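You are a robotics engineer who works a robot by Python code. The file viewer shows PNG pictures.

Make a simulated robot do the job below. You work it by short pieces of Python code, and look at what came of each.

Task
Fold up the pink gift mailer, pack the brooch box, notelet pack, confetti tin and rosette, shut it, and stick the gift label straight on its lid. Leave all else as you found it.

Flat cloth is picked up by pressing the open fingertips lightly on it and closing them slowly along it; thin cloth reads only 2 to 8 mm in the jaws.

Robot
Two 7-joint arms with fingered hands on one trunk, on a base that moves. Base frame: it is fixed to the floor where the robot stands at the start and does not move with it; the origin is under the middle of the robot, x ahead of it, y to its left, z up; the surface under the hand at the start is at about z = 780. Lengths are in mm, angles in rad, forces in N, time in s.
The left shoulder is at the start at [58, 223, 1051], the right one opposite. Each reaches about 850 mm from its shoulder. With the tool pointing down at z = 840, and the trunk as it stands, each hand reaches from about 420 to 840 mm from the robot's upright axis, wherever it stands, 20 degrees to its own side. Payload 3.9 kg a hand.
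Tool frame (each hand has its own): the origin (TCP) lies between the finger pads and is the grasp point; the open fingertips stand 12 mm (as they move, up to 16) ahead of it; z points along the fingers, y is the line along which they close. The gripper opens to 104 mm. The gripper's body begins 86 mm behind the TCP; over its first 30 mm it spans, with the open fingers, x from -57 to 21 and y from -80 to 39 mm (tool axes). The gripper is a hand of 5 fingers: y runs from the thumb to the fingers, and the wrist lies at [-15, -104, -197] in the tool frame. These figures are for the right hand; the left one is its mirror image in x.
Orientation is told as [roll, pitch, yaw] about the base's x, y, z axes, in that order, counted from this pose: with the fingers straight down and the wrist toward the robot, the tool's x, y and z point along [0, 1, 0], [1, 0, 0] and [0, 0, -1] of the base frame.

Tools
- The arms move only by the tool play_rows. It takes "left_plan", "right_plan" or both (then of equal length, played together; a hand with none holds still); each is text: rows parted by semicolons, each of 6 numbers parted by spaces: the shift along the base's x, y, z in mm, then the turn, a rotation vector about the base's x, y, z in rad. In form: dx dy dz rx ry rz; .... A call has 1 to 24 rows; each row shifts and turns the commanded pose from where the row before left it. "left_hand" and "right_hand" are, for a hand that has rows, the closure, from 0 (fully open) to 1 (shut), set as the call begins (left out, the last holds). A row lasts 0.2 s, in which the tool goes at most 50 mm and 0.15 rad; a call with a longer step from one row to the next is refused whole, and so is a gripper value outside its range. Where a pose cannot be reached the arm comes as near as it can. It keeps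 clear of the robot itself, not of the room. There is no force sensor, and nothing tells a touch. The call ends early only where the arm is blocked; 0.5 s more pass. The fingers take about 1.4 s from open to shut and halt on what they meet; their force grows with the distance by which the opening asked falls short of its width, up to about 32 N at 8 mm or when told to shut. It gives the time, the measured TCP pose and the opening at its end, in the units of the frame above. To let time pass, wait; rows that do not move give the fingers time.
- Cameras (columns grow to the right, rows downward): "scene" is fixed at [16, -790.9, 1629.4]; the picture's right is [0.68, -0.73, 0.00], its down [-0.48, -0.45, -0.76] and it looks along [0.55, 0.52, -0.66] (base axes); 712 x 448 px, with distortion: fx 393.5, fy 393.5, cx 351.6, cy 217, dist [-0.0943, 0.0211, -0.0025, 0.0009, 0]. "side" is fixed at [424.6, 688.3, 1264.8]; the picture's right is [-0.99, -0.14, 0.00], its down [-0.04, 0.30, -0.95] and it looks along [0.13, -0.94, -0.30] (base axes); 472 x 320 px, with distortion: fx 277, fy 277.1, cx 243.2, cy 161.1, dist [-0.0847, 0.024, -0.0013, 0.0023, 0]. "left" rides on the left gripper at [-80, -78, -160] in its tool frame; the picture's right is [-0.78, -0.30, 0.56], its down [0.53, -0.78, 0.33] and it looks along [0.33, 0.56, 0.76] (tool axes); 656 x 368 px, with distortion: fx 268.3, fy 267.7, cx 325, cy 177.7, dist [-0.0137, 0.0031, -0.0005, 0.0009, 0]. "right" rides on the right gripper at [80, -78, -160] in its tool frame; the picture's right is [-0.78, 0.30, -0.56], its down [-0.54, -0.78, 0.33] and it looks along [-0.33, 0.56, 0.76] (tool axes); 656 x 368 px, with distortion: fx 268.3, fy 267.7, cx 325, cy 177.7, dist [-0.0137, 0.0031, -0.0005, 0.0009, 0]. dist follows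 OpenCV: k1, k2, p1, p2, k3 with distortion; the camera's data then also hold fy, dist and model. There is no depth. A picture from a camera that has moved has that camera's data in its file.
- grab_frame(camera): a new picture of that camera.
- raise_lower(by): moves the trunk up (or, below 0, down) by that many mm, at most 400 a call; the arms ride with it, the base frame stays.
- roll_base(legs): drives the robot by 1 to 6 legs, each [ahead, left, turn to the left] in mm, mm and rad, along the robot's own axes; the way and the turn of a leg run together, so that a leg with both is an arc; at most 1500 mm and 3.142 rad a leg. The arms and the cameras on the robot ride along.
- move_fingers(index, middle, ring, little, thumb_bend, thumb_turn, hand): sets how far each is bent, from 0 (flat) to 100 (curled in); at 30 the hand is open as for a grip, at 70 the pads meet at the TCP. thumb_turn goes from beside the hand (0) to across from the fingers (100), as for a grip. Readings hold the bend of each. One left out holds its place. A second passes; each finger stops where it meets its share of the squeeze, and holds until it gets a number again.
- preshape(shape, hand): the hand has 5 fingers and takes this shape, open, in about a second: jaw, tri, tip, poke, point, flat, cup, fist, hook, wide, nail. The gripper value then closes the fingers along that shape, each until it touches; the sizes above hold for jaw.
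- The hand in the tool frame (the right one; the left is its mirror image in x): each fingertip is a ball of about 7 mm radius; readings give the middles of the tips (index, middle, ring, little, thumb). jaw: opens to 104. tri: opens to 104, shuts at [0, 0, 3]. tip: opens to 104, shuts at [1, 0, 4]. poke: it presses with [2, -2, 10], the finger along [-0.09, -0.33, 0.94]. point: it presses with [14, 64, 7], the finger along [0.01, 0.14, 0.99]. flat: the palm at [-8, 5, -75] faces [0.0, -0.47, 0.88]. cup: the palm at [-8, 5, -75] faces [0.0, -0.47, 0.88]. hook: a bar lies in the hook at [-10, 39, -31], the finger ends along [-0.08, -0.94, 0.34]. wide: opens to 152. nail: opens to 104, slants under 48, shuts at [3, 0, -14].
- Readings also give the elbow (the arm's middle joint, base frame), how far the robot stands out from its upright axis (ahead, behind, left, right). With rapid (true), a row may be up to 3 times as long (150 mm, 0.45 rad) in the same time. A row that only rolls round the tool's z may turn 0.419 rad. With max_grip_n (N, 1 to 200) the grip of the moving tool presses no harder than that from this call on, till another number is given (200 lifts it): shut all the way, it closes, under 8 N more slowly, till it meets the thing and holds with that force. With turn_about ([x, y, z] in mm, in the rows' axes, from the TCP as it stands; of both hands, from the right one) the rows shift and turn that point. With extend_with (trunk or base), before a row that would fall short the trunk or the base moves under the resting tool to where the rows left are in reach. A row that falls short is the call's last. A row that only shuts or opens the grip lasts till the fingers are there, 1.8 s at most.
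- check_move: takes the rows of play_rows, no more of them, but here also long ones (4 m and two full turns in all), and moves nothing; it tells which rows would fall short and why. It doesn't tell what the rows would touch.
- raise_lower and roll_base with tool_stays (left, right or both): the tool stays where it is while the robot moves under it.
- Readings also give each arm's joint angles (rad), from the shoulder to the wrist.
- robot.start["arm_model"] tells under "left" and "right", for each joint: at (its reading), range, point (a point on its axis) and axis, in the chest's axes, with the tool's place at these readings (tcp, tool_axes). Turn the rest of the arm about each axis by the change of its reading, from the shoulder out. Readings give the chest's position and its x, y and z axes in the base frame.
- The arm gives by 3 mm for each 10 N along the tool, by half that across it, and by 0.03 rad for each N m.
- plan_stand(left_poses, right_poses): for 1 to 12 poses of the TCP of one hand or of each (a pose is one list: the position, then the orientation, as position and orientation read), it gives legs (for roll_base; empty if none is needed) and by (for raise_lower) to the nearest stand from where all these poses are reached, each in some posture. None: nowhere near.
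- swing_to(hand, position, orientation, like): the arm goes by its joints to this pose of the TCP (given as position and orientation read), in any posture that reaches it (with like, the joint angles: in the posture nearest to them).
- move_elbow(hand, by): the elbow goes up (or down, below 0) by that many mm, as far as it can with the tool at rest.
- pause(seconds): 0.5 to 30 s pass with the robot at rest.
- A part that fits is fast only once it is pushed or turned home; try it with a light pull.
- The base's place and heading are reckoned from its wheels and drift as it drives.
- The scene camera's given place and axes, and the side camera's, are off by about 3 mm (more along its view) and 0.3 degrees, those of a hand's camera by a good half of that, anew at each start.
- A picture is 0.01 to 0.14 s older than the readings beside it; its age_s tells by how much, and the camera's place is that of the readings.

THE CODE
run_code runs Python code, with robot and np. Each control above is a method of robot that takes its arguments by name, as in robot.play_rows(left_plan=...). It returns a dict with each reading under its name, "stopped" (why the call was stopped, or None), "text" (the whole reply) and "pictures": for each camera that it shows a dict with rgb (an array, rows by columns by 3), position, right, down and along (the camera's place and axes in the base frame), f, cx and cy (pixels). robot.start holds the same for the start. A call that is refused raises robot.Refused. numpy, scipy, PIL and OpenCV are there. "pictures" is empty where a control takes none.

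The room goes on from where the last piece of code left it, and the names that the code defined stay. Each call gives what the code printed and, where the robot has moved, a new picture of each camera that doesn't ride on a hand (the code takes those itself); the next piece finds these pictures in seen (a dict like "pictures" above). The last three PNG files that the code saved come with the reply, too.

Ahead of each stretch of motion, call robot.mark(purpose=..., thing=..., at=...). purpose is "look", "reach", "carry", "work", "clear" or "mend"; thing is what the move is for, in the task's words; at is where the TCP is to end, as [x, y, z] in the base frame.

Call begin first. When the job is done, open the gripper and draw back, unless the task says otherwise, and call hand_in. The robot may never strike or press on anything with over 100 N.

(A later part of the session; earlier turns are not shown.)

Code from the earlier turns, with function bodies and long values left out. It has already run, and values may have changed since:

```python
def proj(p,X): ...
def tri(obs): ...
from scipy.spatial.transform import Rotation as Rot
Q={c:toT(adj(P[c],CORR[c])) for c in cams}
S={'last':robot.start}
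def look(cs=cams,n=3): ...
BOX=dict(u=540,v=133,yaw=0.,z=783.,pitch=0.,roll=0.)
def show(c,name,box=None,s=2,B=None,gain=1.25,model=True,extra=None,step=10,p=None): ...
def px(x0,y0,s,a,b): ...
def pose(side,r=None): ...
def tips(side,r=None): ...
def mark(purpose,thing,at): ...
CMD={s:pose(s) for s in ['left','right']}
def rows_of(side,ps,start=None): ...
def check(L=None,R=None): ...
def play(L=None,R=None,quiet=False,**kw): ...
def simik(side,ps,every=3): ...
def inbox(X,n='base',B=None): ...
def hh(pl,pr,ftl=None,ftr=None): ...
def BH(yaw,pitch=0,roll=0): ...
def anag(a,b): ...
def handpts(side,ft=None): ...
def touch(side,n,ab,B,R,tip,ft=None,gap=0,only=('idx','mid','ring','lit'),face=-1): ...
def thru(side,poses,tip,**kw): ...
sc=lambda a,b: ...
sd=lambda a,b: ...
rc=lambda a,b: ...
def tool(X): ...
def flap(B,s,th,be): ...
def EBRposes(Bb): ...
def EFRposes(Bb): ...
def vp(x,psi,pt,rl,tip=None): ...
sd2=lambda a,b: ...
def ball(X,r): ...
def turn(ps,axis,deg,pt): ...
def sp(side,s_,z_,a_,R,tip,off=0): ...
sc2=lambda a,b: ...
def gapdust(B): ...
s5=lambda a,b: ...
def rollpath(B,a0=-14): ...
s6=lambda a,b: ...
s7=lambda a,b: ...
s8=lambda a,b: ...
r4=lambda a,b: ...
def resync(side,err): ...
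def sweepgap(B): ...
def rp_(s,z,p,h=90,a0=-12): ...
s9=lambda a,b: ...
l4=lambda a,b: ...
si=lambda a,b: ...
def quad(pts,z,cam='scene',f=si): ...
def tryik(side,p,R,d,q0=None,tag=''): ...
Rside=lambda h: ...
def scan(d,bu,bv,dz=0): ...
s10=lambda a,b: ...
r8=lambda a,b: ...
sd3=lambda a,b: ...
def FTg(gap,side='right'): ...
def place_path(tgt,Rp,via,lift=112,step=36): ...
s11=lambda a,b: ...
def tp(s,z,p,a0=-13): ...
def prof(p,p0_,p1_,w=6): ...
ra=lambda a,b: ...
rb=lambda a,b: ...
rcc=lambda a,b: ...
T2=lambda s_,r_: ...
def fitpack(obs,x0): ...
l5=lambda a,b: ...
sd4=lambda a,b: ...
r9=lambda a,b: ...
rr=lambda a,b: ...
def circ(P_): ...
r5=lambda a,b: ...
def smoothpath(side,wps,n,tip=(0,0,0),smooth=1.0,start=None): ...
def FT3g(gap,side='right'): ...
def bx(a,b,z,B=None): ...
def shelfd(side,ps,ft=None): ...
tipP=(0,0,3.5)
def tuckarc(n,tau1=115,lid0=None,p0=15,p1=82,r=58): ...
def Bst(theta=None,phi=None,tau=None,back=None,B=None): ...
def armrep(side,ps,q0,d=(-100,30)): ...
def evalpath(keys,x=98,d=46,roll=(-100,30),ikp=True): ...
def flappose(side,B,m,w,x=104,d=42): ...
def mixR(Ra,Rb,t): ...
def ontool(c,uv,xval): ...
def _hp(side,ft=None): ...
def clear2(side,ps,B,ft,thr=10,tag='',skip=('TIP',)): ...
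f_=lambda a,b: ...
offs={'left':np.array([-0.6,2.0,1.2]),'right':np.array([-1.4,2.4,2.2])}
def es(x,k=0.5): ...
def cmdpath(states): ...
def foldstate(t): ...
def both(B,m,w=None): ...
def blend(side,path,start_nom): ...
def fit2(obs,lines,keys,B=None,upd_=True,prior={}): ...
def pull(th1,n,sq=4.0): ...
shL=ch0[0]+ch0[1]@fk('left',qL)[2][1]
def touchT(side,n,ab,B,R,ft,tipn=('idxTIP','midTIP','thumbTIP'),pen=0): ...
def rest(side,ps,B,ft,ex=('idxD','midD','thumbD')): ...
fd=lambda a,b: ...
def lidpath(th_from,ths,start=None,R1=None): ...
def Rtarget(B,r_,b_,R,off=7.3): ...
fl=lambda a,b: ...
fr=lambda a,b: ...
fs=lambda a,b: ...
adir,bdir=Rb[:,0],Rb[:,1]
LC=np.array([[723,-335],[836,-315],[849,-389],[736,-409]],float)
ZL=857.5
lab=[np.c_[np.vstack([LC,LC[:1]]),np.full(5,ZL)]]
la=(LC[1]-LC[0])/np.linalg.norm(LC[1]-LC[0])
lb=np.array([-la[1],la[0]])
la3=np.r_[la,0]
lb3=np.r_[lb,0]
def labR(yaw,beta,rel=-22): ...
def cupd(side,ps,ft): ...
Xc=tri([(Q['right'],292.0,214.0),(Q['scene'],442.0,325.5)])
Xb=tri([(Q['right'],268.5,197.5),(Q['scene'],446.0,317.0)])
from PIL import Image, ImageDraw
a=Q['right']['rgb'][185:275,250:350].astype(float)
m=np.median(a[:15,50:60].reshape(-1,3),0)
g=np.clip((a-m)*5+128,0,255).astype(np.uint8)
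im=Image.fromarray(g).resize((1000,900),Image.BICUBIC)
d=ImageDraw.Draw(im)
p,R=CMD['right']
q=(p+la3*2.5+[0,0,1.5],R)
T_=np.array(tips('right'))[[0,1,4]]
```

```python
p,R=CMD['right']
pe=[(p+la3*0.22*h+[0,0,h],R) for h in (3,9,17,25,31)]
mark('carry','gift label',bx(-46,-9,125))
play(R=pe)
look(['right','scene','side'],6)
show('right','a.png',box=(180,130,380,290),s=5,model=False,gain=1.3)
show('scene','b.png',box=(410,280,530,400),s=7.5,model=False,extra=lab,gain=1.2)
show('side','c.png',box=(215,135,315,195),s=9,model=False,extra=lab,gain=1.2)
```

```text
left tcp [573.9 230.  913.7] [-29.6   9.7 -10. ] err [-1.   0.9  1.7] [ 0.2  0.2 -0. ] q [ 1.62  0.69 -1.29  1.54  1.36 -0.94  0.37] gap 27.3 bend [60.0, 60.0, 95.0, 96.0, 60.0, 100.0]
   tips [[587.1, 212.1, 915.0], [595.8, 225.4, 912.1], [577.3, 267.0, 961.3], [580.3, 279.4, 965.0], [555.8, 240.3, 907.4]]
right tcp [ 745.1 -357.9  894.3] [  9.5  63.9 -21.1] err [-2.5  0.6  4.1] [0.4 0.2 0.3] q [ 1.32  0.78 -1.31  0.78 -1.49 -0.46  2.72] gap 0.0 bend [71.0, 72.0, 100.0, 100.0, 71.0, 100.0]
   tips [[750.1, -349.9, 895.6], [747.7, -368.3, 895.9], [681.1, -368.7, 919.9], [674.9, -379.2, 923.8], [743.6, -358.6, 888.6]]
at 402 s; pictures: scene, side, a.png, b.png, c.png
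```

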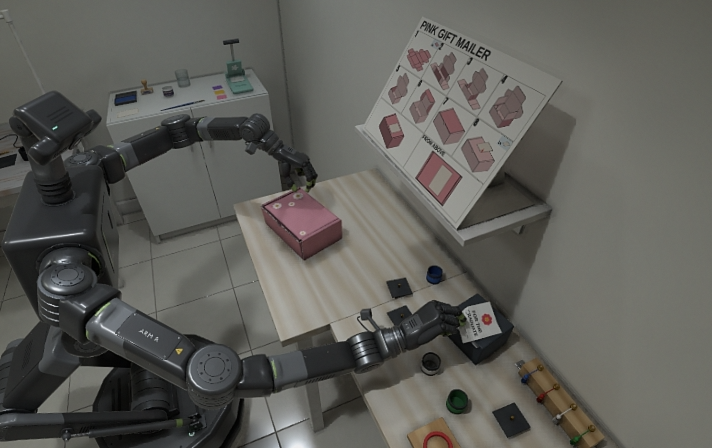

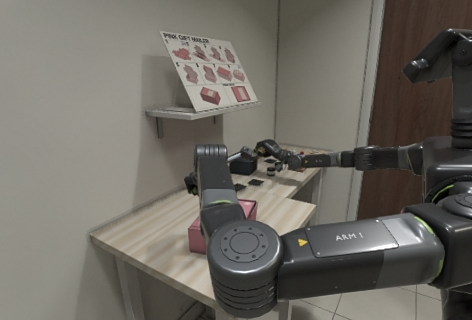

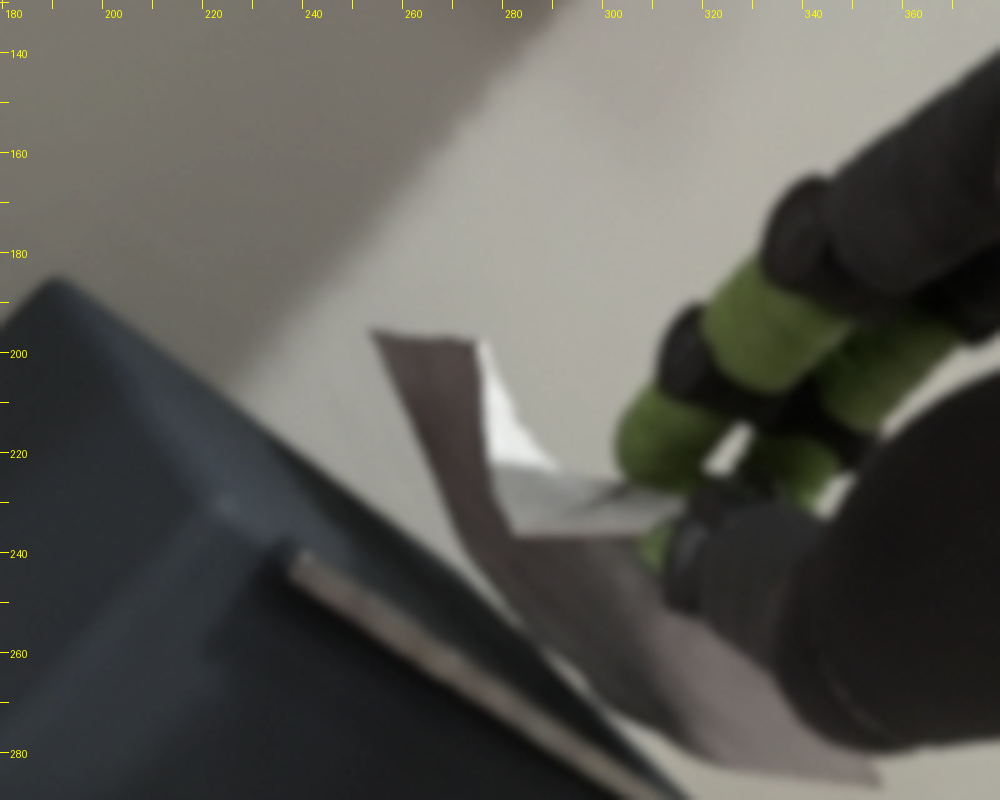

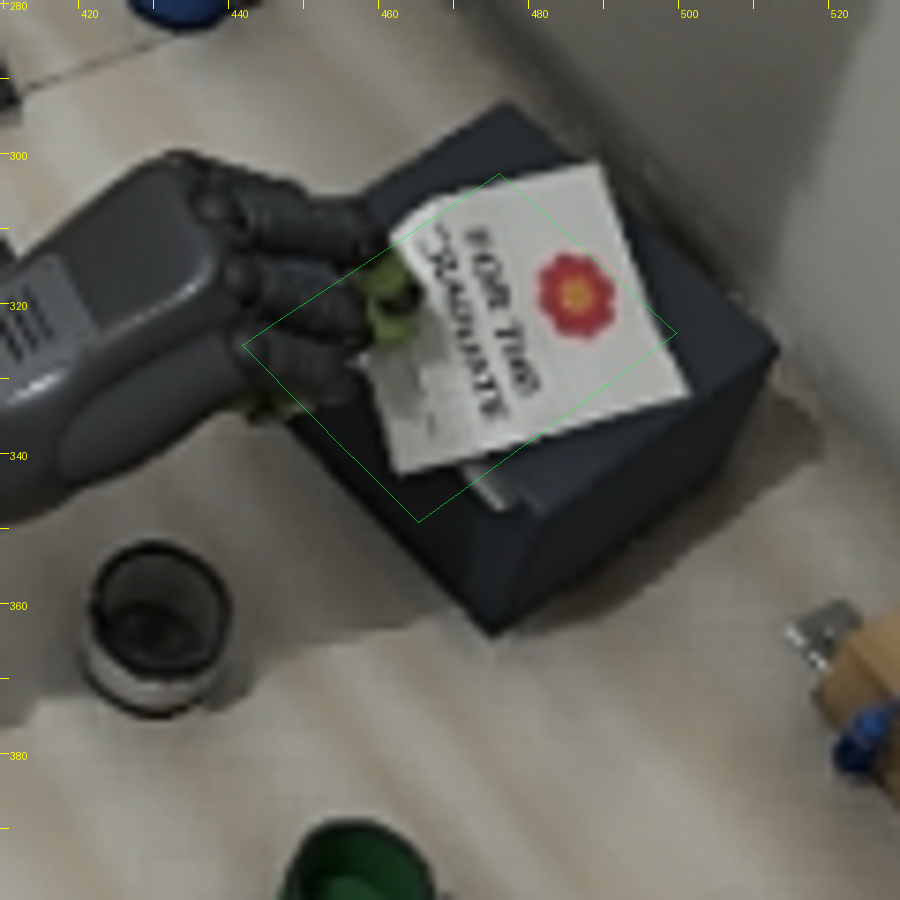

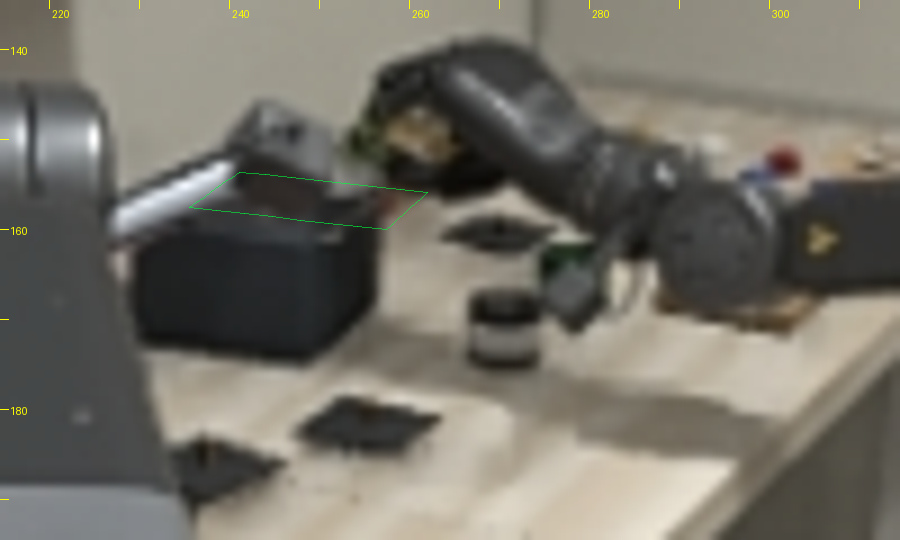

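```python
fs=lambda a,b: px(410,280,7.5,a,b); fr=lambda a,b: px(180,130,5,a,b)
def tr(s,r): 
    X,res=tri([(Q['scene'],*fs(*s)),(Q['right'],*fr(*r))]); d=X-np.r_[LC[0],ZL]
    print(s,r,X.round(1),'along/right/up',np.round([d@la3,-d@lb3,d[2]],1),np.round(res,1).tolist()); return X
A1=tr((597,162),(370,330)); tr((430,198),(482,342)); tr((392,235),(490,462)); tr((392,235),(515,535))
for r_ in [(720,765),(500,575),(620,715),(882,785)]: tr((690,393),r_)
A3=tr((398,475),(882,785))
ps=pose('right'); print(((np.array(tips('right'))-ps[0])@ps[1]).round(1)[[0,1,4]])
look(['right','scene','side','left'],12)
show('right','a.png',box=(230,170,380,300),s=6.5,model=False,gain=2.0)
show('scene','b.png',box=(445,290,515,355),s=13,model=False,gain=1.3)
```

```text
(597, 162) (370, 330) [ 850.4 -337.6  883.3] along/right/up [125.   24.8  25.8] [[-0.0, -0.2], [0.1, 0.4]]
(430, 198) (482, 342) [ 787.9 -331.6  892. ] along/right/up [64.5  8.  34.5] [[0.0, 0.0], [-0.0, -0.1]]
(392, 235) (490, 462) [ 773.2 -336.   880.5] along/right/up [49.3  9.7 23. ] [[0.0, 1.6], [-1.2, -4.9]]
(392, 235) (515, 535) [ 770.2 -340.3  878.2] along/right/up [45.6 13.5 20.7] [[-0.1, 4.1], [-2.9, -12.5]]
(690, 393) (720, 765) [ 813.9 -427.2  871.2] along/right/up [ 73.4 106.7  13.7] [[-1.5, 7.3], [-4.1, -16.6]]
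(690, 393) (500, 575) [ 845.2 -400.4  857.1] along/right/up [109.   85.7  -0.4] [[0.1, -3.6], [2.0, 7.5]]
(690, 393) (620, 715) [ 827.7 -417.5  861.3] along/right/up [88.7 99.5  3.8] [[-0.6, 4.0], [-2.2, -8.9]]
(690, 393) (882, 785) [ 794.1 -439.7  891.8] along/right/up [ 51.8 115.5  34.3] [[-2.6, 10.1], [-6.5, -23.2]]
(398, 475) (882, 785) [ 730.5 -400.5  877.5] along/right/up [-4.  65.8 20. ] [[0.2, -0.6], [0.6, 1.9]]
[[ 8.4  3.9  2.2]
 [-9.9  1.8  3.9]
 [ 0.  -5.8  1.2]]
at 402 s; pictures: a.png, b.png
```

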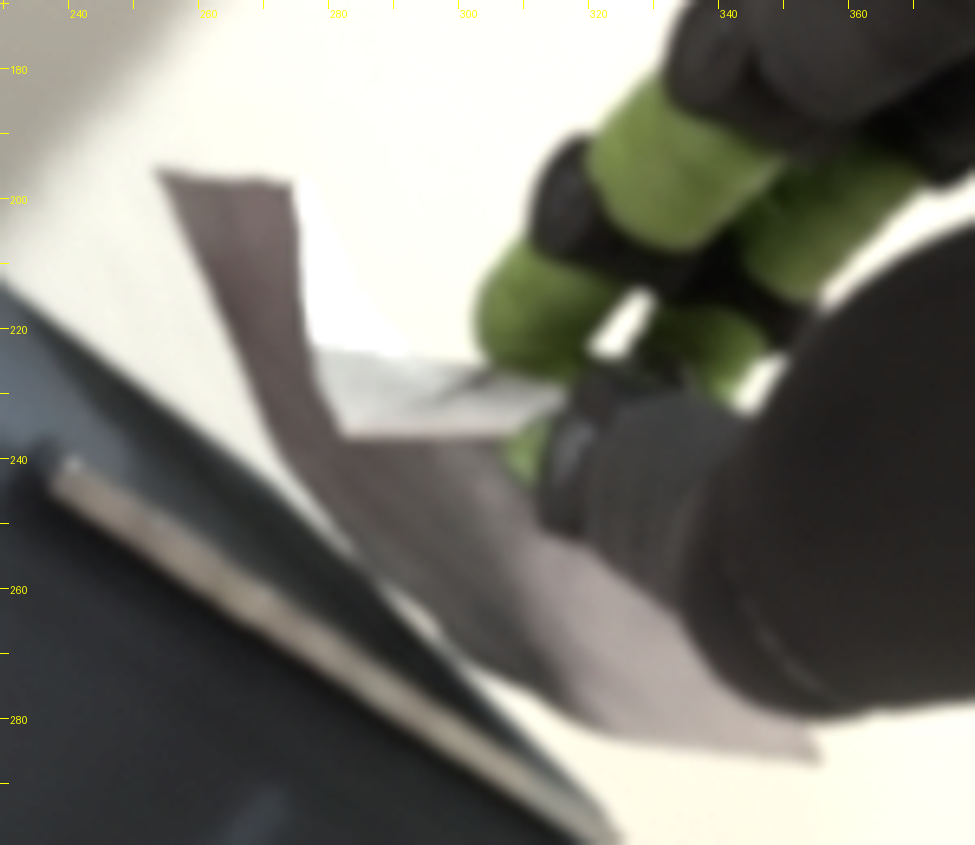

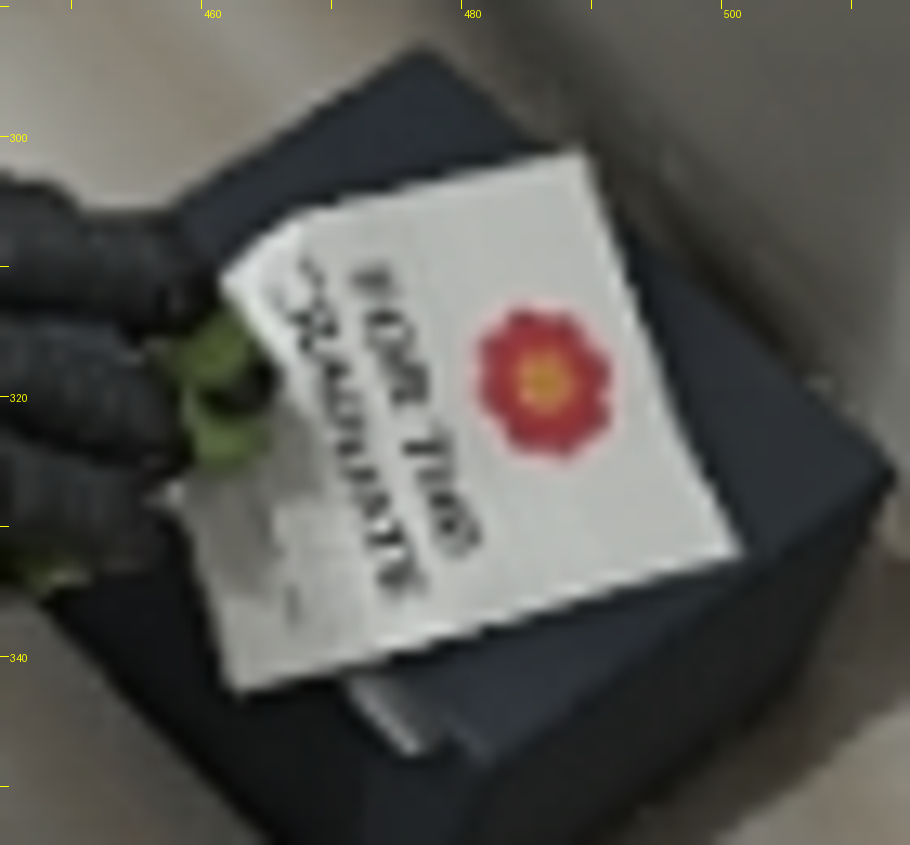

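```python
p,R=CMD['right']
pe=[(p+la3*a_+lb3*b_+[0,0,h],R) for a_,b_,h in ((1,0,4),(2,0,11),(2.5,0,20),(2,2,31),(0,6,42),(-3,10,48))]
play(R=pe)
look(['right','scene','side'],10)
show('right','a.png',box=(220,170,380,320),s=6,model=False,gain=1.6)
show('scene','b.png',box=(440,275,520,350),s=12,model=False,gain=1.2)
show('side','c.png',box=(225,125,285,175),s=15,model=False,gain=1.3)
```

```text
left tcp [573.9 230.  913.8] [-29.6   9.7 -10. ] err [-1.   0.9  1.8] [ 0.2  0.2 -0. ] q [ 1.62  0.69 -1.28  1.54  1.36 -0.95  0.37] gap 27.3 bend [60.0, 60.0, 95.0, 96.0, 60.0, 100.0]
   tips [[587.1, 212.1, 915.1], [595.8, 225.4, 912.2], [577.3, 267.0, 961.4], [580.3, 279.4, 965.1], [555.8, 240.3, 907.5]]
right tcp [ 740.5 -345.6  941.7] [  9.5  63.8 -21. ] err [-2.5  3.5  3.5] [0.4 0.2 0.3] q [ 1.37  0.86 -1.28  0.97 -1.21 -0.4   2.4 ] gap 0.0 bend [71.0, 71.0, 100.0, 100.0, 71.0, 100.0]
   tips [[746.5, -337.9, 941.9], [742.2, -355.0, 944.5], [676.5, -356.4, 967.4], [670.3, -366.9, 971.3], [739.0, -346.3, 936.0]]
at 404 s; pictures: scene, side, a.png, b.png, c.png
```

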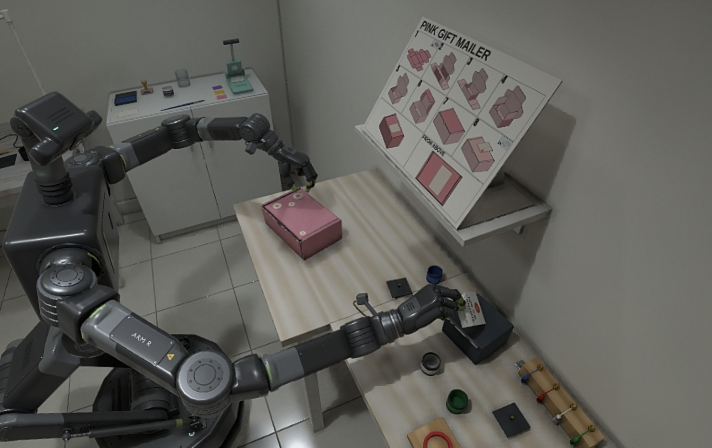

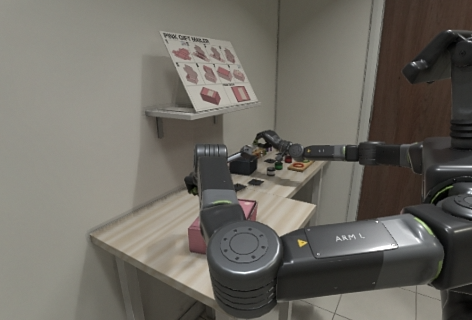

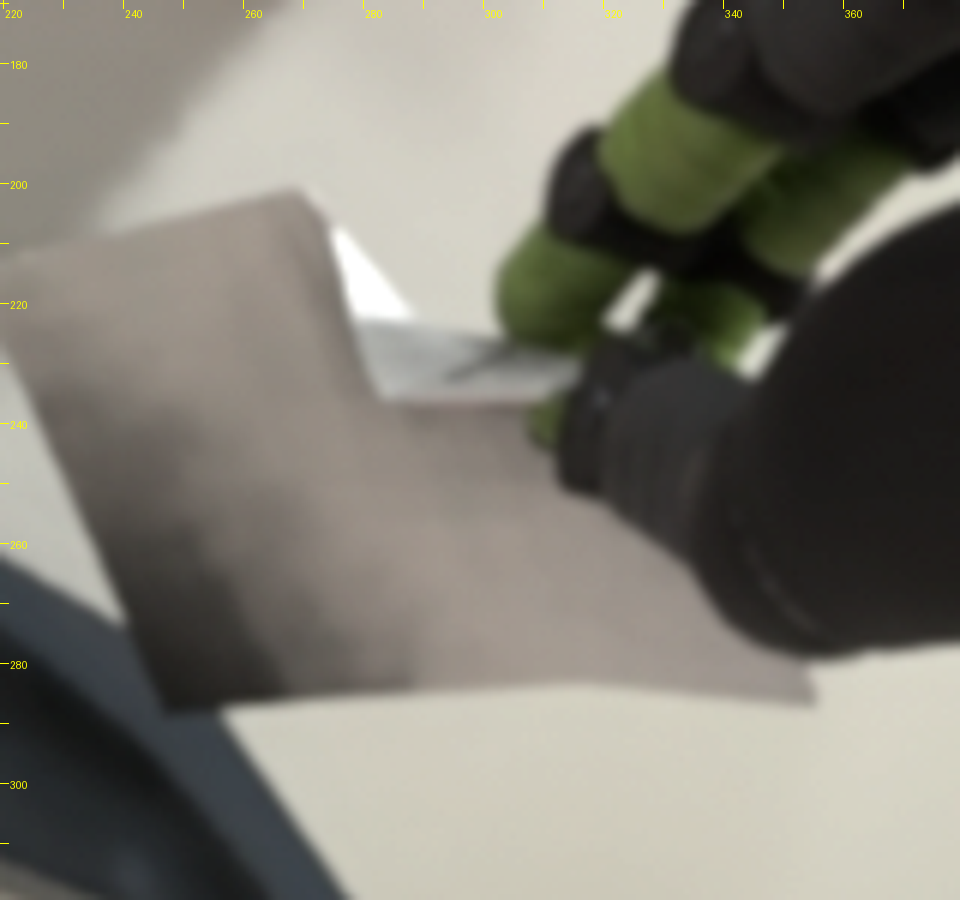

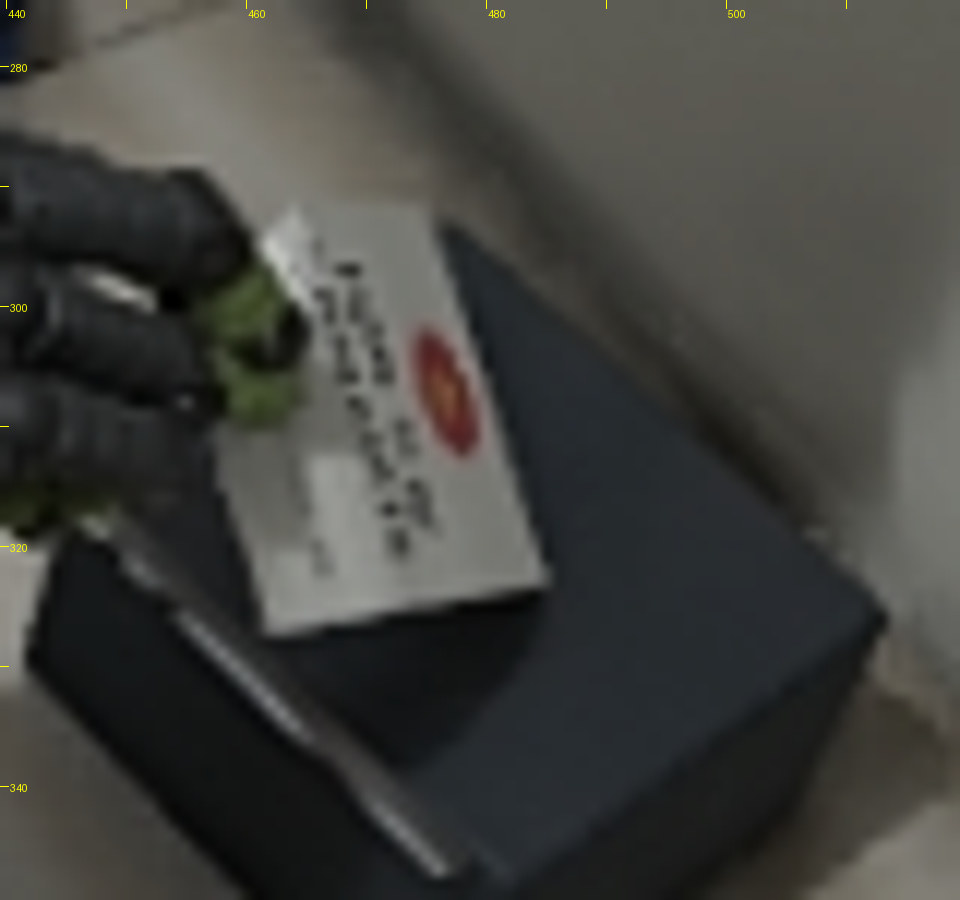

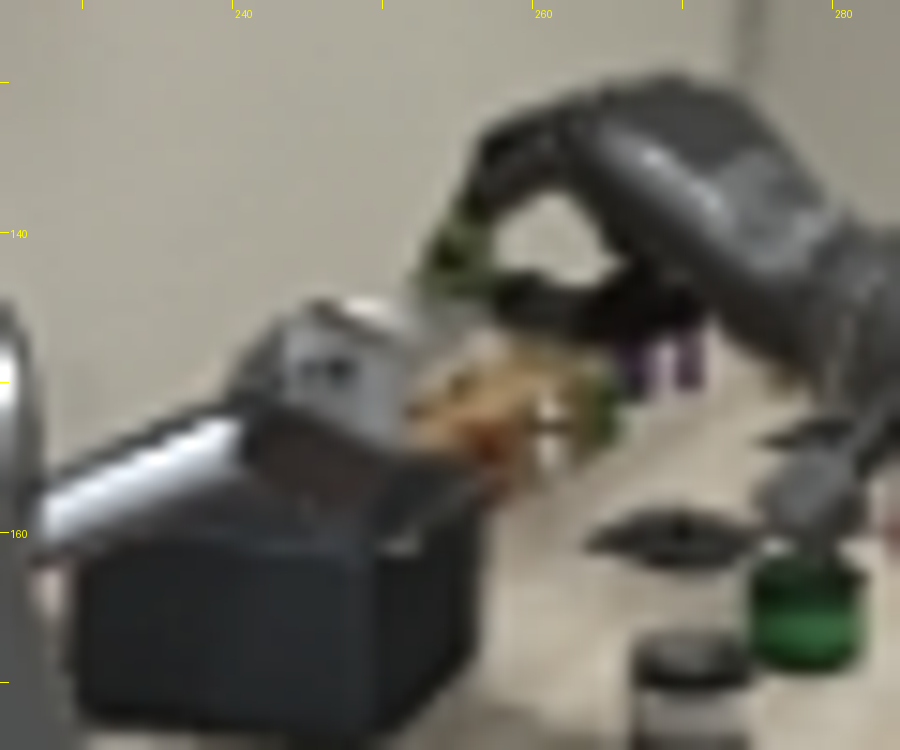

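```python
show('right','a.png',box=(195,180,365,305),s=5.8,model=False,gain=1.7)
fs=lambda a,b: px(440,275,12,a,b); fr=lambda a,b: px(220,170,6,a,b)
ps=pose('right')
def tr(s,r,name=''): 
    X,res=tri([(Q['scene'],*fs(*s)),(Q['right'],*fr(*r))]); d=X-ps[0]
    print(name,X.round(1),'from TCP along/left/up',np.round([d@la3,d@lb3,d[2]],1),'tool',(d@ps[1]).round(1),np.round(res,1).tolist()); return X
FLc=tr((432,205),(-18,268),'farL'); FRc=tr((550,582),(165,713),'farR'); NRc=tr((268,637),(817,705),'nearR'); KK=tr((295,208),(297,187),'kink')
print(np.linalg.norm(FLc-FRc),np.linalg.norm(FRc-NRc),np.linalg.norm(FLc-KK))
```

```text
farL [ 828.9 -308.4  896.7] from TCP along/left/up [ 93.6  21.2 -45. ] tool [57.9  0.8 88.8] [[-0.0, -0.0], [0.0, 0.0]]
farR [ 817.6 -373.8  861.1] from TCP along/left/up [ 71.  -41.2 -80.6] tool [ -2.  -40.9 107.5] [[0.0, -0.1], [0.0, 0.2]]
nearR [ 725.1 -389.9  924.2] from TCP along/left/up [-22.9 -40.9 -17.5] tool [-42.8 -25.6   3.1] [[0.1, -0.3], [0.3, 1.1]]
kink [ 779.9 -318.3  933.2] from TCP along/left/up [43.6 20.  -8.5] tool [34.4 11.5 32.6] [[-0.0, -0.1], [0.1, 0.3]]
75.32714553344002 113.15616973237205 61.87968180706925
at 404 s; pictures: a.png
```

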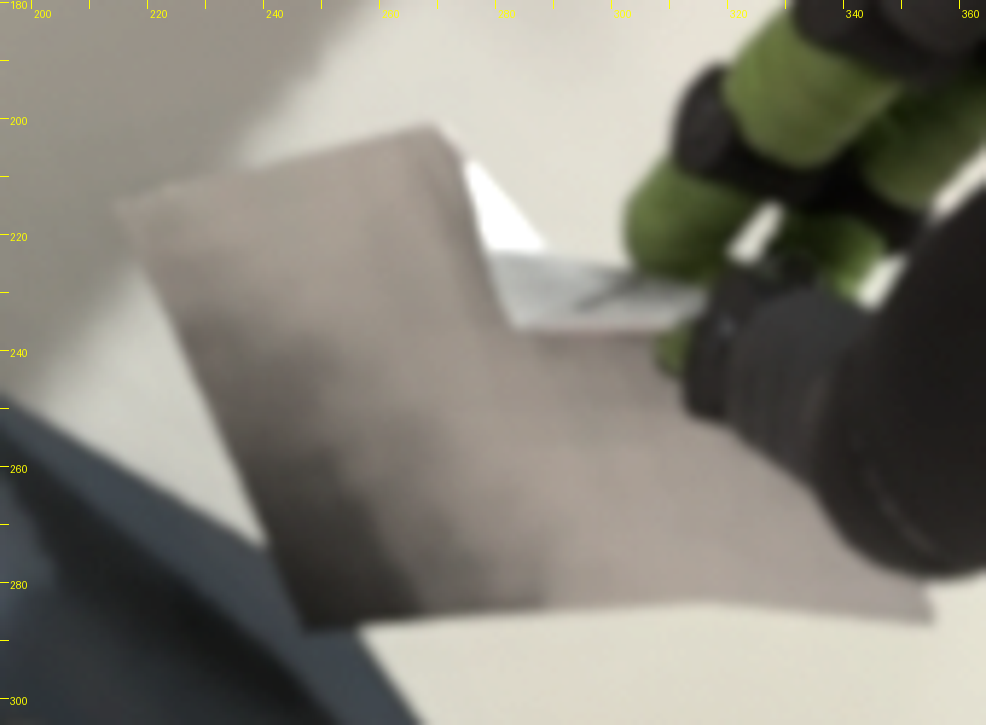

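```python
look(['scene'],16)
show('scene','a.png',box=(410,145,470,212),s=14,model=False,gain=1.2)
```

```text
at 404 s; pictures: a.png
```

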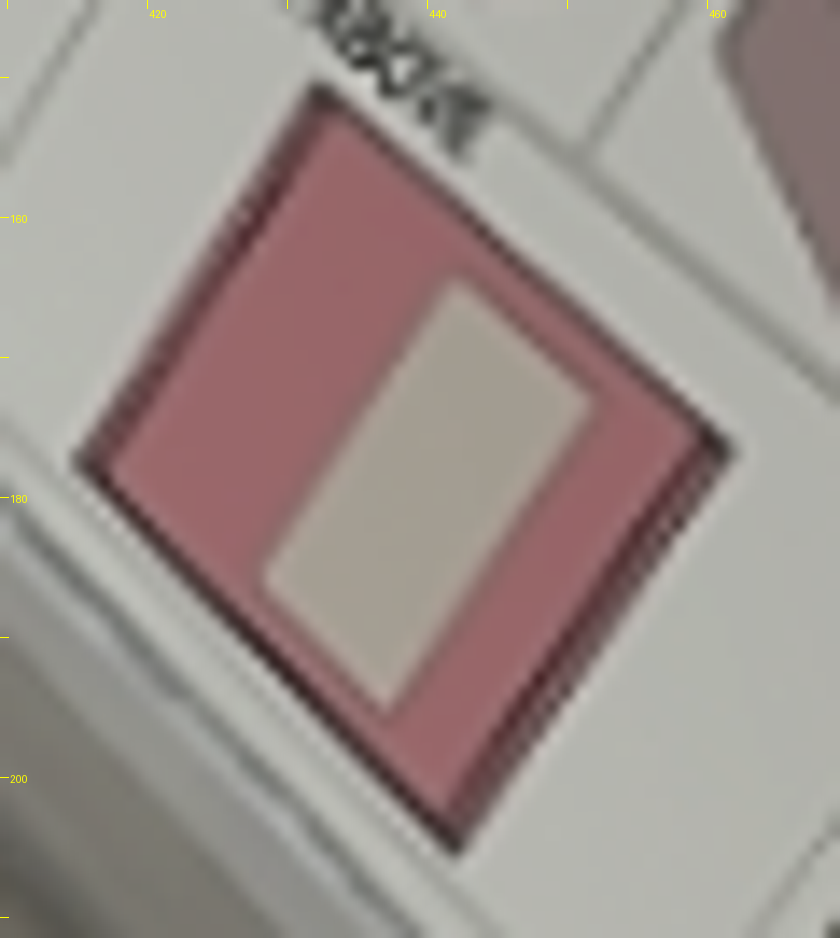

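```python
import cv2
src=np.float32([(317,76),(740,450),(457,862),(70,463)]); dst=np.float32([(74,111),(74,-111),(-74,-111),(-74,111)])
Hh=cv2.getPerspectiveTransform(src,dst); lc=cv2.perspectiveTransform(np.float32([[(453,268),(600,400),(388,722),(255,580)]]),Hh)[0]; print(lc.round(1),lc.mean(0))
ps=pose('right'); tl=lambda X:(X-ps[0])@ps[1]
fL,fR,nR,kk=map(tl,(FLc,FRc,NRc,KK))
e2=(fL-fR)/np.linalg.norm(fL-fR); e1=fR-nR; e1-=e2*(e1@e2); e1/=np.linalg.norm(e1); Lt=np.column_stack([e1,e2,np.cross(e1,e2)]); Mt=(fL+fR)/2
print(Lt.round(2),'pinch in label frame',((np.array(tipP)-Mt)@Lt).round(1),'kink',((kk-Mt)@Lt).round(1),'nearR',((nR-Mt)@Lt).round(1))
ZLID=783+78.9
def place(a,b,h,beta,yaw=0,roll=0):
    Rl=Rot.from_euler('ZYX',[BOX['yaw']+yaw,beta,roll],degrees=True).as_matrix(); R=Rl@Lt.T
    X=bx(a,b,0); X[2]=ZLID+h
    return (X-R@Mt,R)
ftr=np.array(S['last']['right_fingertips']); ftl=np.array(S['last']['left_fingertips'])
for h,be in ((22,28),(0,28),(0,24),(0,20)):
    q=place(57,-20,h,be); H,r,nm=handpts('right',ftr); X=H@q[1].T+q[0]
    clear2('right',q,BOX,ftr,thr=40,tag='h%d b%d tcp %s cam %s %s %s'%(h,be,inbox(q[0]).round(),X[-1].round(),hh(pose('left'),q,ftl,ftr),armrep('right',q,np.array([1.1,.2,-1.5,1.8,-.9,-1.5,1.3]),(0,0))[1]))
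```

```text
[[ 57.5  19. ]
 [ 57.6 -57.7]
 [-58.8 -59.3]
 [-57.2  16.6]] [ -0.22303104 -20.34958   ]
[[ 0.37  0.8  -0.48]
 [-0.13  0.55  0.82]
 [ 0.92 -0.25  0.31]] pinch in label frame [-99.9  12.4   0.8] kink [-61.8  38.9   2.8] nearR [-113.1  -35.7   -0. ]
h22 b28 tcp [-34.  -7. 149.] cam [457. 136. 962.] thumbB-idxP 35 [ 1.32  0.43 -1.63  1.89 -0.88 -1.14  1.17] e0/0.00 el[ 281. -210.  928.] wr[319.  89. 891.] | front:thumbB 34i; lid:thumbB 37o; tuck:thumbB 37i; TABLE:cam 47
h0 b28 tcp [-34.  -7. 127.] cam [457. 136. 940.] thumbB-idxP 35 [ 1.29  0.42 -1.66  1.85 -0.93 -1.15  1.21] e0/0.00 el[ 277. -207.  918.] wr[319.  89. 869.] | front:thumbB 12i; lid:thumbB 15o; tuck:thumbB 15o; TABLE:cam 30
h0 b24 tcp [-37.  -7. 121.] cam [452. 135. 928.] thumbB-idxP 40 [ 1.26  0.41 -1.69  1.81 -1.06 -1.18  1.28] e0/0.00 el[ 275. -204.  911.] wr[319.  89. 847.] | front:thumbB 3i; lid:idxTIP 35o; lid:thumbB 6o; tuck:thumbB 6o; TABLE:cam 16
h0 b20 tcp [-40.  -7. 114.] cam [448. 134. 916.] thumbB-idxP 46 [ 1.25  0.39 -1.73  1.76 -1.17 -1.23  1.35] e0/0.00 el[ 274. -199.  905.] wr[321.  89. 825.] | front:thumbB -6i; front:ringM 35o; front:palm 33o; lid:idxTIP 28o; lid:midTIP 38o; lid:thumbB -2o; lid:ringM 40o; tuck:thumbB -2o; tuck:ringM 40o; TABLE:cam 7
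at 404 s; pictures: none, as the robot has not moved
```

```python
offs['right']=np.array([-1.0,2.5,2.5])
hov=place(57.5,-20.3,20,28)
pR,RR=CMD['right']
wr=[(pR+[-22,28,22],mixR(RR,hov[1],0.1)),(np.array([610,-150,975.]),mixR(RR,hov[1],0.55)),(hov[0]-bdir*95+[0,0,25],mixR(RR,hov[1],0.95)),(hov[0]-offs['right'],hov[1])]
goR=smoothpath('right',wr,22,smooth=1.5)
rw=np.array(rows_of('right',goR)); print(np.linalg.norm(rw[:,:3],axis=1).max())
RLq=BH(-88,0,0); ftq=FT3g(38,'left')
stb=(bx(42,58,138),RLq)
goL=smoothpath('left',[stb],14); goL+= [goL[-1]]*8
labT=np.array([fL,fR,nR,kk])
for i in (0,1,2,4,8,12,15,17,19,21):
    q=goR[i]; X=labT@q[1].T+q[0]; H,r,nm=handpts('left',ftq); Y=H@goL[i][1].T+goL[i][0]
    ed=np.vstack([np.linspace(X[0],X[3],8),np.linspace(X[0],X[1],8)])
    clear2('right',q,BOX,ftr,thr=30,tag='%d %s labelminz %.0f hh %s label-L %.0f'%(i,q[0].round(),X[:,2].min(),hh(goL[i],q,ftq,ftr),(np.linalg.norm(ed[:,None]-Y[None],axis=-1)-r).min()))
def camL(psL):
    c=dict(Q['left']); p0,R0_=pose('left'); 
    for k in ('right','down','along'): c[k]=psL[1]@R0_.T@np.array(Q['left'][k])
    c['position']=psL[0]+psL[1]@R0_.T@(np.array(Q['left']['position'])-p0); return c
print(proj(camL(stb),labT@hov[1].T+hov[0]).round(), proj(camL(stb),np.array([bx(69,-97,79),bx(69,30,79),bx(-70,-97,79)])).round())
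simik('right',goR,every=4); simik('left',goL,every=7)
t=check(L=goL,R=goR)
```

```text
43.3869312395147
0 [ 738. -343.  943.] labelminz 864 hh idxP-cam 400 label-L 536 | 
1 [ 731. -334.  950.] labelminz 871 hh idxP-cam 395 label-L 526 | 
2 [ 723. -322.  954.] labelminz 877 hh idxP-cam 387 label-L 511 | 
4 [ 701. -291.  962.] labelminz 888 hh idxP-cam 367 label-L 474 | 
8 [ 631. -182.  972.] labelminz 907 hh idxP-cam 315 label-L 350 | 
12 [578. -27. 964.] labelminz 909 hh idxP-idxP 195 label-L 185 | 
15 [552.  72. 954.] labelminz 904 hh idxP-idxP 103 label-L 84 | 
17 [540. 117. 943.] labelminz 894 hh idxP-idxD 70 label-L 48 | 
19 [530. 148. 934.] labelminz 885 hh idxP-idxD 54 label-L 30 | TABLE:cam 45
21 [524. 169. 928.] labelminz 879 hh idxD-idxTIP 50 label-L 19 | front:thumbB 29i; TABLE:cam 42
[[326. 204.]
 [307. 145.]
 [363.  50.]
 [359. 162.]] [[302. 134.]
 [332. 225.]
 [402.  60.]]
0 [ 1.36  0.87 -1.28  0.99 -1.22 -0.42  2.4 ] 0.0 elbow [ 215. -333.  975.] wrist [ 515. -323.  931.]
4 [ 1.35  0.99 -1.31  1.31 -1.03 -0.51  2.14] 0.0 elbow [ 187. -358.  982.] wrist [ 479. -287.  942.]
8 [ 1.32  1.08 -1.37  1.73 -0.93 -0.7   1.84] 0.0 elbow [ 162. -374.  986.] wrist [ 411. -208.  940.]
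12 [ 1.31  0.9  -1.46  1.96 -0.89 -0.89  1.47] 0.0 elbow [ 204. -338.  964.] wrist [366. -85. 925.]
16 [ 1.3   0.63 -1.54  1.96 -0.88 -1.01  1.23] 0.0 elbow [ 255. -271.  937.] wrist [340.  18. 907.]
20 [ 1.27  0.46 -1.57  1.9  -0.9  -1.09  1.15] 0.0 elbow [ 273. -220.  915.] wrist [323.  77. 889.]
21 [ 1.26  0.43 -1.57  1.89 -0.9  -1.1   1.14] 0.0 elbow [ 275. -212.  912.] wrist [321.  86. 886.]
0 [ 1.62  0.68 -1.29  1.53  1.38 -0.95  0.34] 0.0 elbow [ 266.  543. 1025.] wrist [ 483.  341. 1084.]
7 [ 1.64  0.59 -1.22  1.28  1.68 -1.15 -0.33] 0.0 elbow [ 283.  519. 1031.] wrist [ 529.  358. 1104.]
14 [ 1.68  0.5  -1.21  1.08  1.77 -1.34 -0.7 ] 0.0 elbow [ 297.  493. 1041.] wrist [ 558.  359. 1118.]
21 [ 1.68  0.5  -1.21  1.08  1.77 -1.34 -0.7 ] 0.0 elbow [ 297.  493. 1041.] wrist [ 558.  359. 1118.]
every row is in reach
left fingertips at the last pose, as now bent (base frame): [[628.0, -5.0, 919.0], [645.0, -7.0, 919.0], [664.0, 19.0, 978.0], [675.0, 20.0, 984.0], [640.0, 35.0, 920.0]]
right fingertips at the last pose, as now bent (base frame): [[561.0, -37.0, 927.0], [558.0, -52.0, 937.0], [490.0, -44.0, 952.0], [482.0, -52.0, 959.0], [556.0, -48.0, 926.0]]
at 404 s; pictures: scene, side
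```

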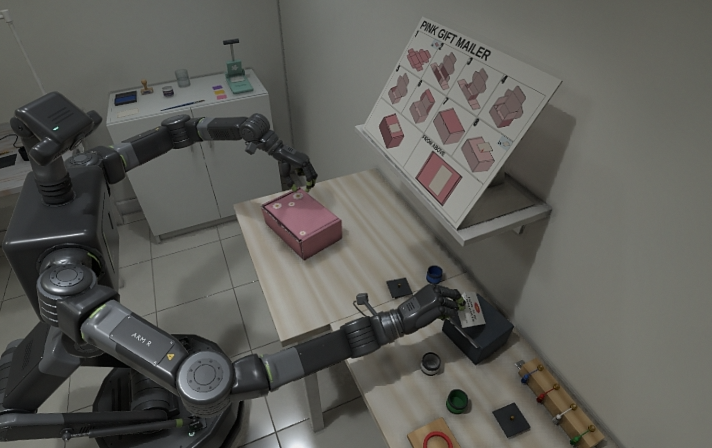

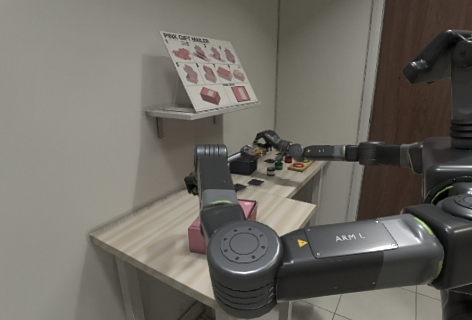

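```python
RLq=BH(-48,0,0); ftq=FT3g(0,'left')
for a_,b_,z_ in ((60,50,130),(75,45,125),(75,70,130),(60,75,135),(85,30,120)):
    stb=(bx(a_,b_,z_),RLq); H,r,nm=handpts('left',ftq); Y=H@stb[1].T+stb[0]; X=labT@hov[1].T+hov[0]; ed=np.vstack([np.linspace(X[0],X[3],8),np.linspace(X[0],X[1],8)])
    X0=labT@place(57.5,-20.3,0,28)[1].T+place(57.5,-20.3,0,28)[0]
    print((a_,b_,z_),proj(camL(stb),X)[:2].round().tolist(),proj(camL(stb),X0)[:2].round().tolist(),round((np.linalg.norm(ed[:,None]-Y[None],axis=-1)-r).min()),round(np.linalg.norm(stb[0]+RLq@np.array([15,-104,-197.])-shL)))
```

```text
(60, 50, 130) [[364.0, 197.0], [387.0, 116.0]] [[374.0, 203.0], [395.0, 126.0]] 25 522
(75, 45, 125) [[376.0, 204.0], [399.0, 118.0]] [[386.0, 210.0], [407.0, 129.0]] 25 537
(75, 70, 130) [[386.0, 176.0], [408.0, 95.0]] [[395.0, 184.0], [415.0, 107.0]] 45 529
(60, 75, 135) [[374.0, 171.0], [395.0, 94.0]] [[383.0, 178.0], [403.0, 106.0]] 47 514
(85, 30, 120) [[380.0, 225.0], [405.0, 131.0]] [[390.0, 230.0], [413.0, 142.0]] 24 551
at 404 s; pictures: none, as the robot has not moved
```

```python
stb=(bx(66,50,128),RLq)
goL=smoothpath('left',[stb],8); goL+=[goL[-1]]*14
mark('carry','gift label',place(57.5,-20.3,0,28)[0])
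play(L=goL,R=goR,left_hand=1.0)
look(n=10)
ps=pose('right'); X=labT@ps[1].T+ps[0]; print(inbox(X).round(1))
goal=[np.array([bx(a,b,78.9) for a,b in ((57.5,17.2),(57.5,-57.8),(-57.5,-57.8),(-57.5,17.2),(57.5,17.2))])]
ex=goal+[X[[3,0,1,2]]]
show('left','a.png',box=(300,70,580,330),s=3.5,gain=1.2,extra=ex)
show('scene','b.png',box=(255,170,355,265),s=9,gain=1.2,extra=ex)
show('right','c.png',box=(130,150,390,340),s=3.8,gain=1.4,extra=ex)
```

```text
left tcp [602.7 256.8 912.2] [-31.1   0.2  -0.1] err [0.1 2.3 1.2] [-0.2 -0.2  0.2] q [ 1.72  0.56 -1.35  1.32  1.37 -1.14  0.22] gap 0.0 bend [71.0, 71.0, 100.0, 100.0, 70.0, 100.0]
   tips [[600.8, 246.7, 908.0], [610.3, 263.0, 909.0], [611.5, 281.6, 979.0], [617.5, 291.7, 983.1], [598.5, 259.4, 909.4]]
right tcp [523.8 171.7 930. ] [ 80.   52.  -74.4] err [-0.6  3.1  2.4] [0.3 0.3 0.2] q [ 1.27  0.43 -1.58  1.9  -0.88 -1.1   1.13] gap 0.0 bend [71.0, 71.0, 100.0, 100.0, 71.0, 100.0]
   tips [[526.6, 180.7, 927.0], [527.9, 166.2, 935.7], [462.6, 145.8, 951.2], [459.4, 136.2, 959.1], [524.4, 168.3, 925.2]]
[[ 57.7  18.4  98.6]
 [ 58.  -56.9  98.2]
 [-41.6 -55.6 151.7]
 [  4.6  19.3 130.3]]
at 409 s; pictures: scene, side, a.png, b.png, c.png
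```

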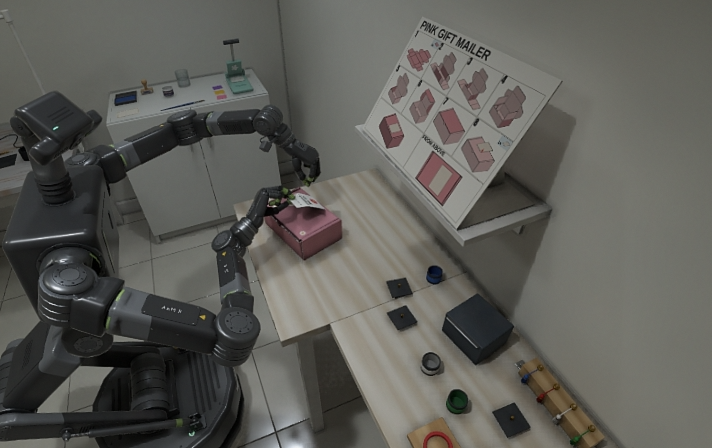

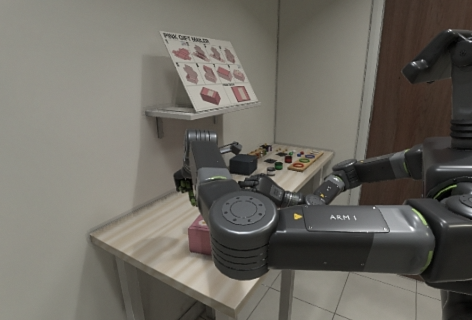

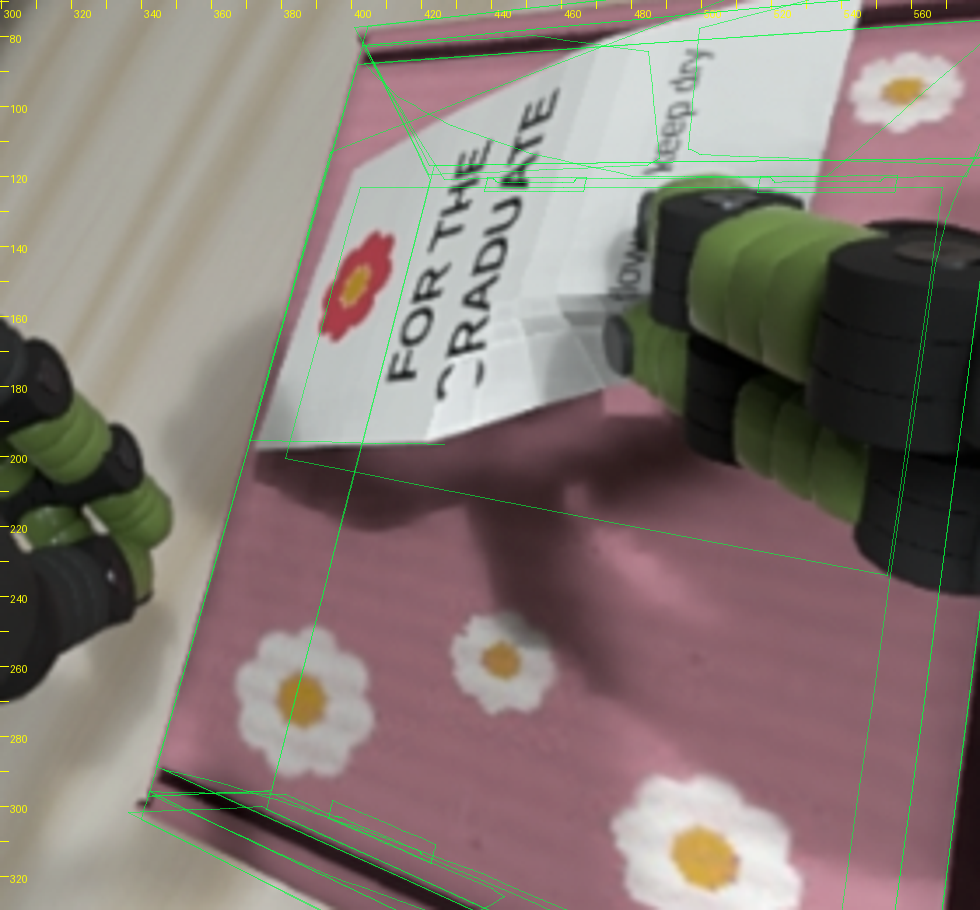

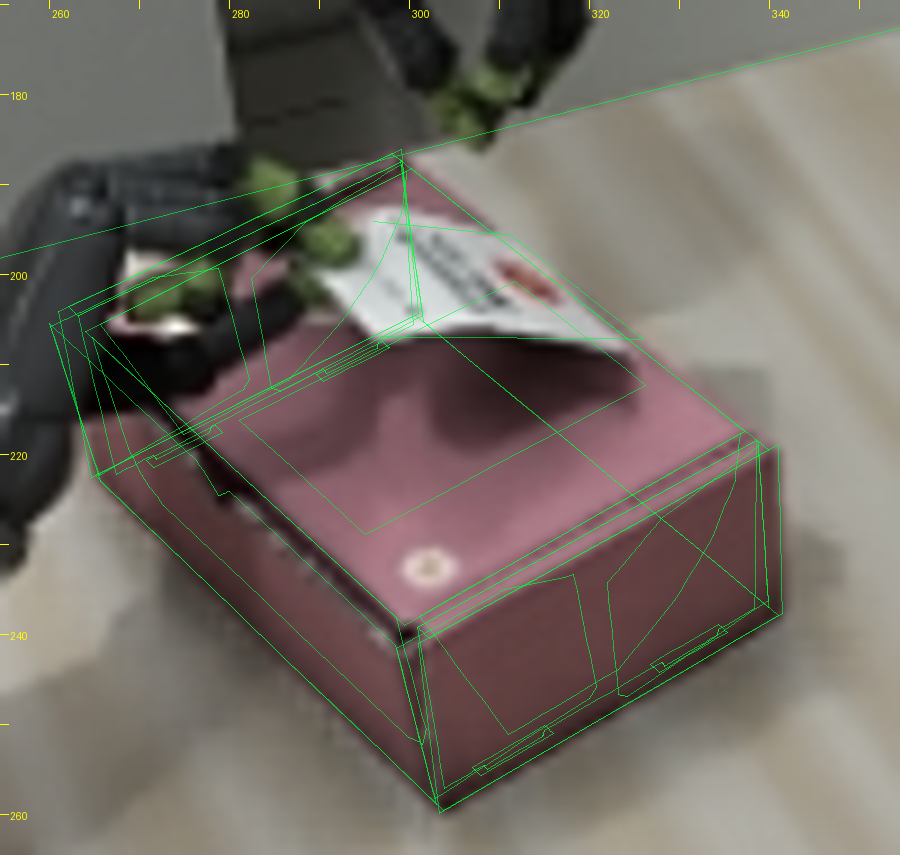

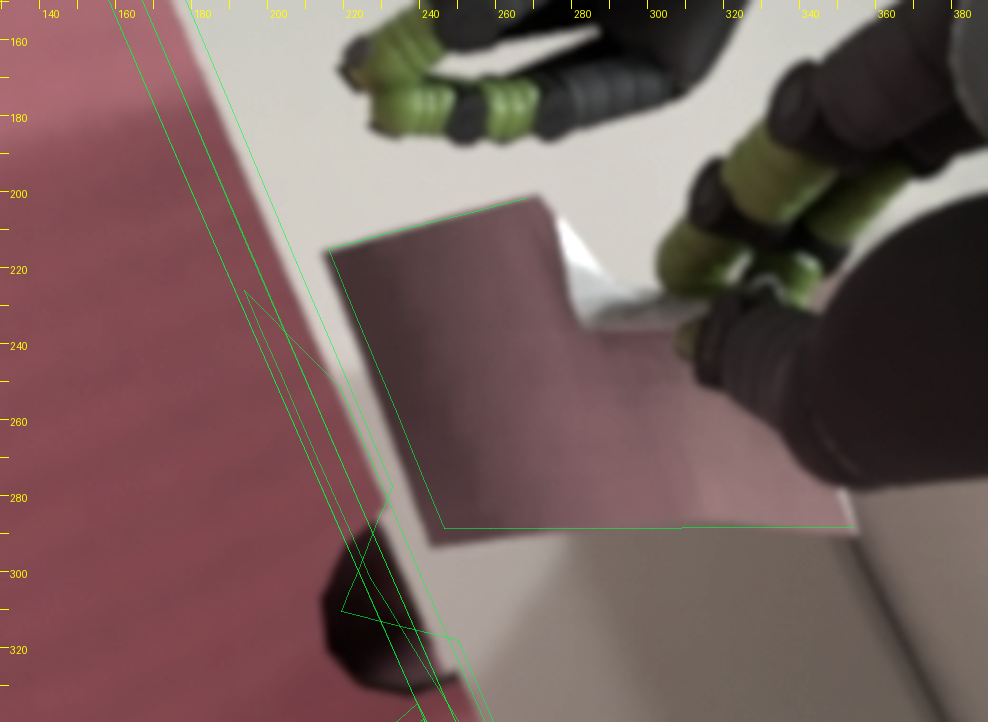

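```python
show('left','a.png',box=(360,70,460,210),s=7,gain=1.2,model=False)
show('left','b.png',s=1.5,gain=1.2,extra=goal)
fl=lambda a,b: px(300,70,3.5,a,b); fr=lambda a,b: px(130,150,3.8,a,b); fs=lambda a,b: px(255,170,9,a,b)
for nme,ob in (('farL',[(Q['left'],*fl(254,449)),(Q['right'],*fr(322,250))]),('farR',[(Q['left'],*fl(353,168)),(Q['right'],*fr(430,548))]),('farR3',[(Q['left'],*fl(353,168)),(Q['right'],*fr(430,548)),(Q['scene'],*fs(632,353))])):
    X,res=tri(ob); print(nme,inbox(X).round(1),np.round(res,1).tolist())
```

```text
farL [56.8 19.3 97. ] [[0.2, -0.6], [-0.3, -0.5]]
farR [ 53.7 -56.5  92.7] [[0.5, -0.9], [-0.6, -0.7]]
farR3 [ 53.7 -56.1  93.2] [[0.2, -0.8], [-0.3, -1.3], [0.0, 0.2]]
at 409 s; pictures: a.png, b.png
```

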